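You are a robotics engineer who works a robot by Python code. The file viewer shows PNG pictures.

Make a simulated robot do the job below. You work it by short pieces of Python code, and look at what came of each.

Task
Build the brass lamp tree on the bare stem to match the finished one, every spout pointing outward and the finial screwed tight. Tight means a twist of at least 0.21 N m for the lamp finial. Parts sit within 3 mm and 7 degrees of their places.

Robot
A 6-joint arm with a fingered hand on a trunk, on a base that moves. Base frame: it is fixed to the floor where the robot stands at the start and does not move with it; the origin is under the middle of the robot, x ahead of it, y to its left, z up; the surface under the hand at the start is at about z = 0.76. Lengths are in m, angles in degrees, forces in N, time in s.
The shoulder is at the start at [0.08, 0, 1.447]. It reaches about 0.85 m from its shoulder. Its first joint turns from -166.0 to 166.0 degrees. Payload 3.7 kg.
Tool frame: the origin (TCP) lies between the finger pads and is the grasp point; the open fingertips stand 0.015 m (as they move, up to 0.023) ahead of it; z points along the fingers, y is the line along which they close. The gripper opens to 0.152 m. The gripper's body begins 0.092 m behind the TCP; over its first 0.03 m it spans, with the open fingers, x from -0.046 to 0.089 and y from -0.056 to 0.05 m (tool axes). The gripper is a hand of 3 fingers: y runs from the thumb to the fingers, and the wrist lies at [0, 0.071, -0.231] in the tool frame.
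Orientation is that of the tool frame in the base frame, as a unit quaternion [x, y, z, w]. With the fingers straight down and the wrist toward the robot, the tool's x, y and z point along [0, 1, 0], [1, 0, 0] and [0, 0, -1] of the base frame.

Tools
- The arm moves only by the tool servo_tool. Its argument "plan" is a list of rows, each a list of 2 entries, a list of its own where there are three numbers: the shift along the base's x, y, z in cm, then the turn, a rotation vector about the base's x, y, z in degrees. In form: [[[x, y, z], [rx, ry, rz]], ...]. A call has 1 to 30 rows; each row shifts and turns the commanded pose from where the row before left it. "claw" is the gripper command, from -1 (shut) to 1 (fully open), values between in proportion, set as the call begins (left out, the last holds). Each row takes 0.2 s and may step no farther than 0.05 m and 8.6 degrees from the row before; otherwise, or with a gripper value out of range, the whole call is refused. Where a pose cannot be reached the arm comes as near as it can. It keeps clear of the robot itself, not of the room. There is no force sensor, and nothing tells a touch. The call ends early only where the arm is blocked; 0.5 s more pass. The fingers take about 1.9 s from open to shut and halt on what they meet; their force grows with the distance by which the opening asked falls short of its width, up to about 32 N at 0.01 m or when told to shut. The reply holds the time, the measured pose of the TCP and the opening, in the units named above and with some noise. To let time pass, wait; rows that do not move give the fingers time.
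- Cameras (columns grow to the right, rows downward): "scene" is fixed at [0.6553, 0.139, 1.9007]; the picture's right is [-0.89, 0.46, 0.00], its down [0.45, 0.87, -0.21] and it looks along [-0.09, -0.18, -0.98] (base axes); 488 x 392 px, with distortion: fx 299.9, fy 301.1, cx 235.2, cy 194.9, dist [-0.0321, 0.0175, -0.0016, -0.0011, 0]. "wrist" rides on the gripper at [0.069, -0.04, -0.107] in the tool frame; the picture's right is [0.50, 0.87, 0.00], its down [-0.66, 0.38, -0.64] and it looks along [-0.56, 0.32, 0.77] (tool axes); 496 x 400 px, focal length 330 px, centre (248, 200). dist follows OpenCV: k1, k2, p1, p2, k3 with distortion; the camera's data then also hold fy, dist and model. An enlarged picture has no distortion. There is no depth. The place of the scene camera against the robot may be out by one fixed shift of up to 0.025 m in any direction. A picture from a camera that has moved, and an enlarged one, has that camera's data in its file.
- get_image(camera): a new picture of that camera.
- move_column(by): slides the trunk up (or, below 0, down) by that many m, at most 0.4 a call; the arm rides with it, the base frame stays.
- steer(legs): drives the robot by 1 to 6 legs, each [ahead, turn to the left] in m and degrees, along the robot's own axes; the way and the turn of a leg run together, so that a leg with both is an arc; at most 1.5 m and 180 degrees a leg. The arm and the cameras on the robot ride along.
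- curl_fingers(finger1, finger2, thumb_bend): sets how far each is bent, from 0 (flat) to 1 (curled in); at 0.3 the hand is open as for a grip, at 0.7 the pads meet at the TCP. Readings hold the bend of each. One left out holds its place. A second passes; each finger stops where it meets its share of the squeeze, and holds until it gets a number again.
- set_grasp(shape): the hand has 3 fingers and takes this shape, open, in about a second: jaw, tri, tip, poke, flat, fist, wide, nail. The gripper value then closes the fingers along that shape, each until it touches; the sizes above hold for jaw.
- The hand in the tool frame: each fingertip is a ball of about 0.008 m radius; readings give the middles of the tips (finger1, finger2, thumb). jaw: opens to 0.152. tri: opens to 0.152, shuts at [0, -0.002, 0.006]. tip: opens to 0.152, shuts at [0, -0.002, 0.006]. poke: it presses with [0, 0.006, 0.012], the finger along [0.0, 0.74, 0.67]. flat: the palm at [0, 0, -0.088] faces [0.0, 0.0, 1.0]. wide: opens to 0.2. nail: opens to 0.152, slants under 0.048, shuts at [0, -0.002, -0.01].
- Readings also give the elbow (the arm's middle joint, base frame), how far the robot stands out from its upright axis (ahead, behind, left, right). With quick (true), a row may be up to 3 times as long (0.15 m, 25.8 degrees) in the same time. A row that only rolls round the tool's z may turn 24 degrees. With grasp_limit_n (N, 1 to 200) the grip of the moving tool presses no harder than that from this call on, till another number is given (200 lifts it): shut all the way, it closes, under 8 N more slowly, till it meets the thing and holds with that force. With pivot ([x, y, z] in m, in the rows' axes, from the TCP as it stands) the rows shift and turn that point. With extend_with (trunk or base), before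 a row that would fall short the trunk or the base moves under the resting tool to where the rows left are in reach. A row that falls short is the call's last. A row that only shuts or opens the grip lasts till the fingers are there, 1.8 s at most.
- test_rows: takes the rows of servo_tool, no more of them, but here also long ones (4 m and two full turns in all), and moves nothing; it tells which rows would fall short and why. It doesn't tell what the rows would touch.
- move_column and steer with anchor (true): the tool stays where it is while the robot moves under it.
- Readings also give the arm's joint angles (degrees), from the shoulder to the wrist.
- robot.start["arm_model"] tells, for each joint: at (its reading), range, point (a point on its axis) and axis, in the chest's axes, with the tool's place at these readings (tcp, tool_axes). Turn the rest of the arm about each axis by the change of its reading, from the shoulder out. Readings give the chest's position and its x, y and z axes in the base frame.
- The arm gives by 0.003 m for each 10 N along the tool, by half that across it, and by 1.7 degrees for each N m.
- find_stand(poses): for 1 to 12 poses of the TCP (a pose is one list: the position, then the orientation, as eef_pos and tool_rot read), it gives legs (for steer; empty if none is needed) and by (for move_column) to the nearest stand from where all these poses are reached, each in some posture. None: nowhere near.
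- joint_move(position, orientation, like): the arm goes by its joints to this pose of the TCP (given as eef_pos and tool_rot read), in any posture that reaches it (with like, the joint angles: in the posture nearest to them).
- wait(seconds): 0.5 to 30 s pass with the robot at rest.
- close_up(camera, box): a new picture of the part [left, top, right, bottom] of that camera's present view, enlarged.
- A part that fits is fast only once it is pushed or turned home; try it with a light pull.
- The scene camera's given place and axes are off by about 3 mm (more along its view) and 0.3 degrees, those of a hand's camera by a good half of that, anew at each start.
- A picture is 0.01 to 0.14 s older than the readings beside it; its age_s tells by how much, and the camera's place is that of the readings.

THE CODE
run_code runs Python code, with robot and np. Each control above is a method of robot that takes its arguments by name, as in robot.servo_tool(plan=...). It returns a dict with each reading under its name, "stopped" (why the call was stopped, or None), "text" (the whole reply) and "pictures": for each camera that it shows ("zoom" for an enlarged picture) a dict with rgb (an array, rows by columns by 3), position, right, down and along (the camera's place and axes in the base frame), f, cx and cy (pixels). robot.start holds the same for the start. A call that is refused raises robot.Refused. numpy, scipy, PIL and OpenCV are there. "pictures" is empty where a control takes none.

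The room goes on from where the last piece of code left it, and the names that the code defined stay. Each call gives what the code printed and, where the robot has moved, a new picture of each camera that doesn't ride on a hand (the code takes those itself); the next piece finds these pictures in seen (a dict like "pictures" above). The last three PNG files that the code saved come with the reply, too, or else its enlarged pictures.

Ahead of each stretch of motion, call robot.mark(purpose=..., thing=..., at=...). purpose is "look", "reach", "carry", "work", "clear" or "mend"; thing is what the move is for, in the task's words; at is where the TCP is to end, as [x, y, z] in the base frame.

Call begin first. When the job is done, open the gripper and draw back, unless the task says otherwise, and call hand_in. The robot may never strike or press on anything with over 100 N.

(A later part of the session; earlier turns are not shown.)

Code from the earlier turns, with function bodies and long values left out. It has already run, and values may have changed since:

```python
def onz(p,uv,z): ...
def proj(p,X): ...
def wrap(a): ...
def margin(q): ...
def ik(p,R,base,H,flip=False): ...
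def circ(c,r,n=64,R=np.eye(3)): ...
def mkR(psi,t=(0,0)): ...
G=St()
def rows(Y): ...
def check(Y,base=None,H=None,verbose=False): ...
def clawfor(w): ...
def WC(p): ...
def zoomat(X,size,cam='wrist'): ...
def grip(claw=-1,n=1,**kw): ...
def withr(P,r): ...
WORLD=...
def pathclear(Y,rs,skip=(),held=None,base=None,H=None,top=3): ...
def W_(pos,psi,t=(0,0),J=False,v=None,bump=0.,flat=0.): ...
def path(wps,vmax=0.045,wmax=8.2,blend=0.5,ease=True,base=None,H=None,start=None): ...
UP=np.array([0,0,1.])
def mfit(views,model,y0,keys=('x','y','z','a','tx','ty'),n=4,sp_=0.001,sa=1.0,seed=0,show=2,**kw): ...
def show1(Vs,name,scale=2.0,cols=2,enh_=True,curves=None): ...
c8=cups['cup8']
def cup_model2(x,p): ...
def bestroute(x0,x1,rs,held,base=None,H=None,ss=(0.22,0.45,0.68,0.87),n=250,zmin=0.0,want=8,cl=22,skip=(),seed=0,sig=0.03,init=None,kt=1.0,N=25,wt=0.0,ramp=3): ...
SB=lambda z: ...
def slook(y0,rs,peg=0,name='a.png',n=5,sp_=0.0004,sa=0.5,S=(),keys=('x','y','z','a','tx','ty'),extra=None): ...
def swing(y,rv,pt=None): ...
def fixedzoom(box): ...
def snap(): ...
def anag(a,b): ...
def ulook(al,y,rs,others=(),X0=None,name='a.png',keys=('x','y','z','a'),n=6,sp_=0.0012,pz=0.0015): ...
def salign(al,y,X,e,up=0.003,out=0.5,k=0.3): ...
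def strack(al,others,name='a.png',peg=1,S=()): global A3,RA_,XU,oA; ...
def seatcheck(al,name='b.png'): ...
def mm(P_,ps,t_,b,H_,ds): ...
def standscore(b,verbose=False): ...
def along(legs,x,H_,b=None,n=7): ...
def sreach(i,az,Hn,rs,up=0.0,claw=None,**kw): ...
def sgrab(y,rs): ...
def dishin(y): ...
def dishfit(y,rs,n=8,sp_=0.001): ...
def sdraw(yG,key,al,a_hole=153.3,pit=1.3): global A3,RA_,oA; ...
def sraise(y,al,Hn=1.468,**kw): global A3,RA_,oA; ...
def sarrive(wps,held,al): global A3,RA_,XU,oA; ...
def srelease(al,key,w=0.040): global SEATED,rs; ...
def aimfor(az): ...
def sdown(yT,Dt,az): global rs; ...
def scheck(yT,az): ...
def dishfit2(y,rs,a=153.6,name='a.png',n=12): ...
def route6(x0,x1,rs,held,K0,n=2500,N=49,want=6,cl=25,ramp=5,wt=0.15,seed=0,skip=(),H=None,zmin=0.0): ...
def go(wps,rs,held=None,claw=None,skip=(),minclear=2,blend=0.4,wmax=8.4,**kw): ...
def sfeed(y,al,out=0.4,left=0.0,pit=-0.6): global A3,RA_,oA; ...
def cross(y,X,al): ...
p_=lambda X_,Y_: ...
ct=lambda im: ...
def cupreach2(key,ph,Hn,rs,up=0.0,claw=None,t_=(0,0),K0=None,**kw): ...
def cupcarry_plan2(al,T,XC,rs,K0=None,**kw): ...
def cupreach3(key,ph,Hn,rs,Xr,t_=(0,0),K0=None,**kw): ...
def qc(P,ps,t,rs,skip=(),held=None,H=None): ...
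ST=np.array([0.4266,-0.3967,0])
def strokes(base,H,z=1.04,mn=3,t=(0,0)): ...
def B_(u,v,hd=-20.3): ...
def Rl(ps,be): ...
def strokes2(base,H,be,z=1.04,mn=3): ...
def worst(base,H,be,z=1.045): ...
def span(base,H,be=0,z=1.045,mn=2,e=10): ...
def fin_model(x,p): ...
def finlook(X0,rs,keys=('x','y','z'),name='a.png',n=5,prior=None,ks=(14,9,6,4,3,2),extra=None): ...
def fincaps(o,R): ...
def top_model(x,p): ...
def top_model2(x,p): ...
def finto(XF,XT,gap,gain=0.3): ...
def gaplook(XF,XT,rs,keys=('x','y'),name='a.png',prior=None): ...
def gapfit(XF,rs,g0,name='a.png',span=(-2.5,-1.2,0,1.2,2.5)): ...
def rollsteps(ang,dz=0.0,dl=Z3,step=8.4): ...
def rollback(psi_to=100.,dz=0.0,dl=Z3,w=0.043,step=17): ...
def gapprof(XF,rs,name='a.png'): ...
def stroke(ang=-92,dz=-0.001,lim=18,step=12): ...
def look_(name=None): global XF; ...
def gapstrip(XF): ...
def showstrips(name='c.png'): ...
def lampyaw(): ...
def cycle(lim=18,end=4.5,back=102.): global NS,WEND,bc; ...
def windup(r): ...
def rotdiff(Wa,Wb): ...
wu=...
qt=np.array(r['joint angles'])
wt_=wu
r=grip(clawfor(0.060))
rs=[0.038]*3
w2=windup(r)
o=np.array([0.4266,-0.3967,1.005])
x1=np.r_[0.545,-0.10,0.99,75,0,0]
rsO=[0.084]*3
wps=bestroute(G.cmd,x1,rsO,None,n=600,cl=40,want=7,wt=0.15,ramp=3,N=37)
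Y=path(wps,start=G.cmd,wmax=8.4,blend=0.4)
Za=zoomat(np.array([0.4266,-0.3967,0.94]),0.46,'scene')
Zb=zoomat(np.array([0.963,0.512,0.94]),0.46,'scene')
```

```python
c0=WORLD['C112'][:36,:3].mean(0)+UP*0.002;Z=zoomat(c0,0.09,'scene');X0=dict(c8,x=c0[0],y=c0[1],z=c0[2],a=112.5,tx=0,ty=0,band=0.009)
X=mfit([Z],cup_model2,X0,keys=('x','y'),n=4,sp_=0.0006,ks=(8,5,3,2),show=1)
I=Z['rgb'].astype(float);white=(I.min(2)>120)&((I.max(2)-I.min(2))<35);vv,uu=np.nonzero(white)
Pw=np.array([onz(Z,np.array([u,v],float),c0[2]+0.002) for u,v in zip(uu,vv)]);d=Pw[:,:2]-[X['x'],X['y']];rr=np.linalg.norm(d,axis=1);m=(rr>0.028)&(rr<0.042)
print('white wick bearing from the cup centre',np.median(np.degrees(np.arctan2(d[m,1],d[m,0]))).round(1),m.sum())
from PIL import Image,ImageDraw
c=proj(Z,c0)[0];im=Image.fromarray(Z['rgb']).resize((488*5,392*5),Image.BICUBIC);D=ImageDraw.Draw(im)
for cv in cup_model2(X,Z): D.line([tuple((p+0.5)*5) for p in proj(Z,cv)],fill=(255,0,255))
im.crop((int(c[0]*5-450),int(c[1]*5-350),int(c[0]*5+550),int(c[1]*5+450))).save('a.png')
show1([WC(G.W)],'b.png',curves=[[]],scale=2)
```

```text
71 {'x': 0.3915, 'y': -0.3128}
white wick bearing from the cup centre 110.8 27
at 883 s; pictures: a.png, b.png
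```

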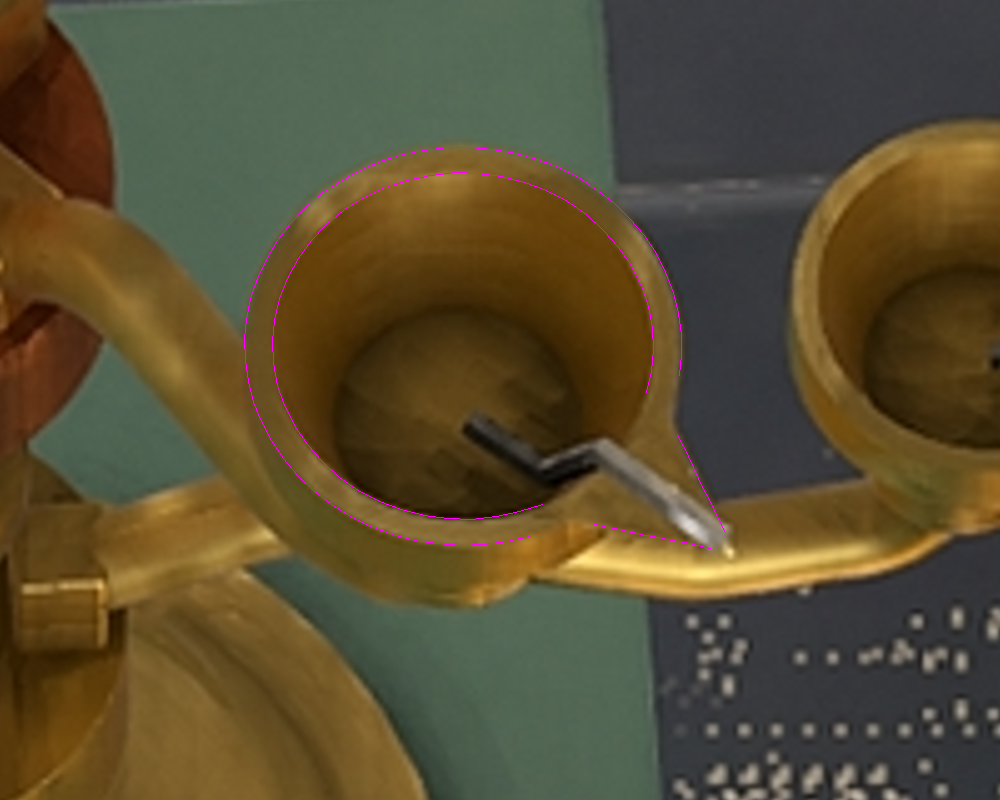

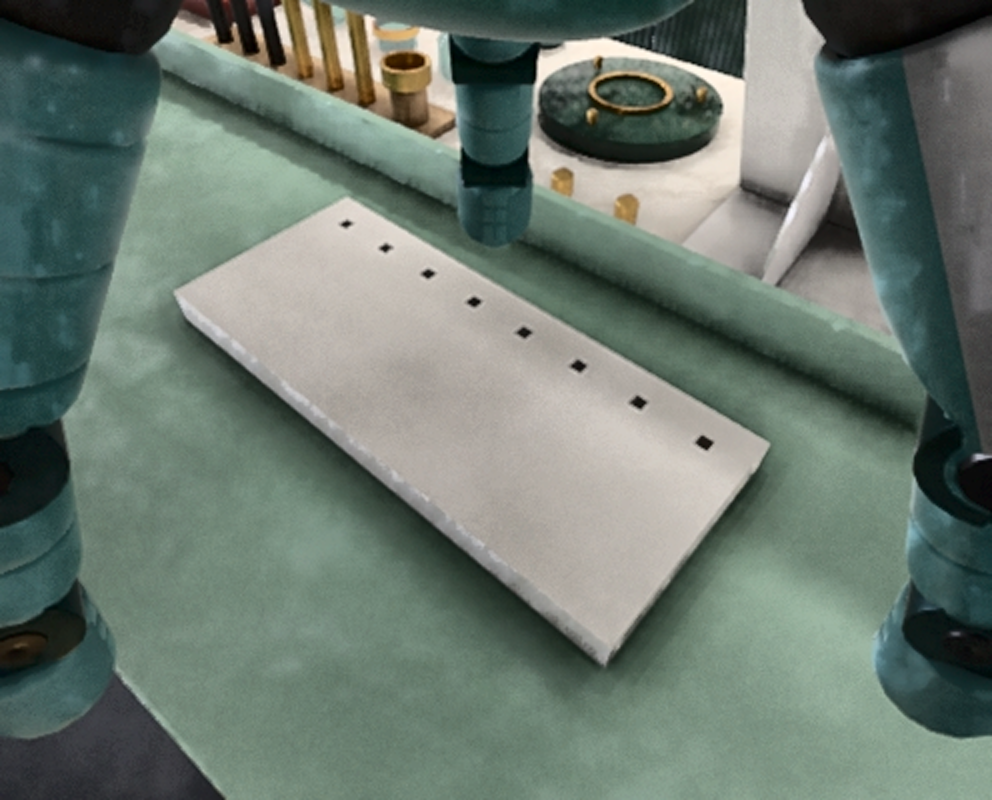

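Request:
hand_in()

```text
Handed in.
```

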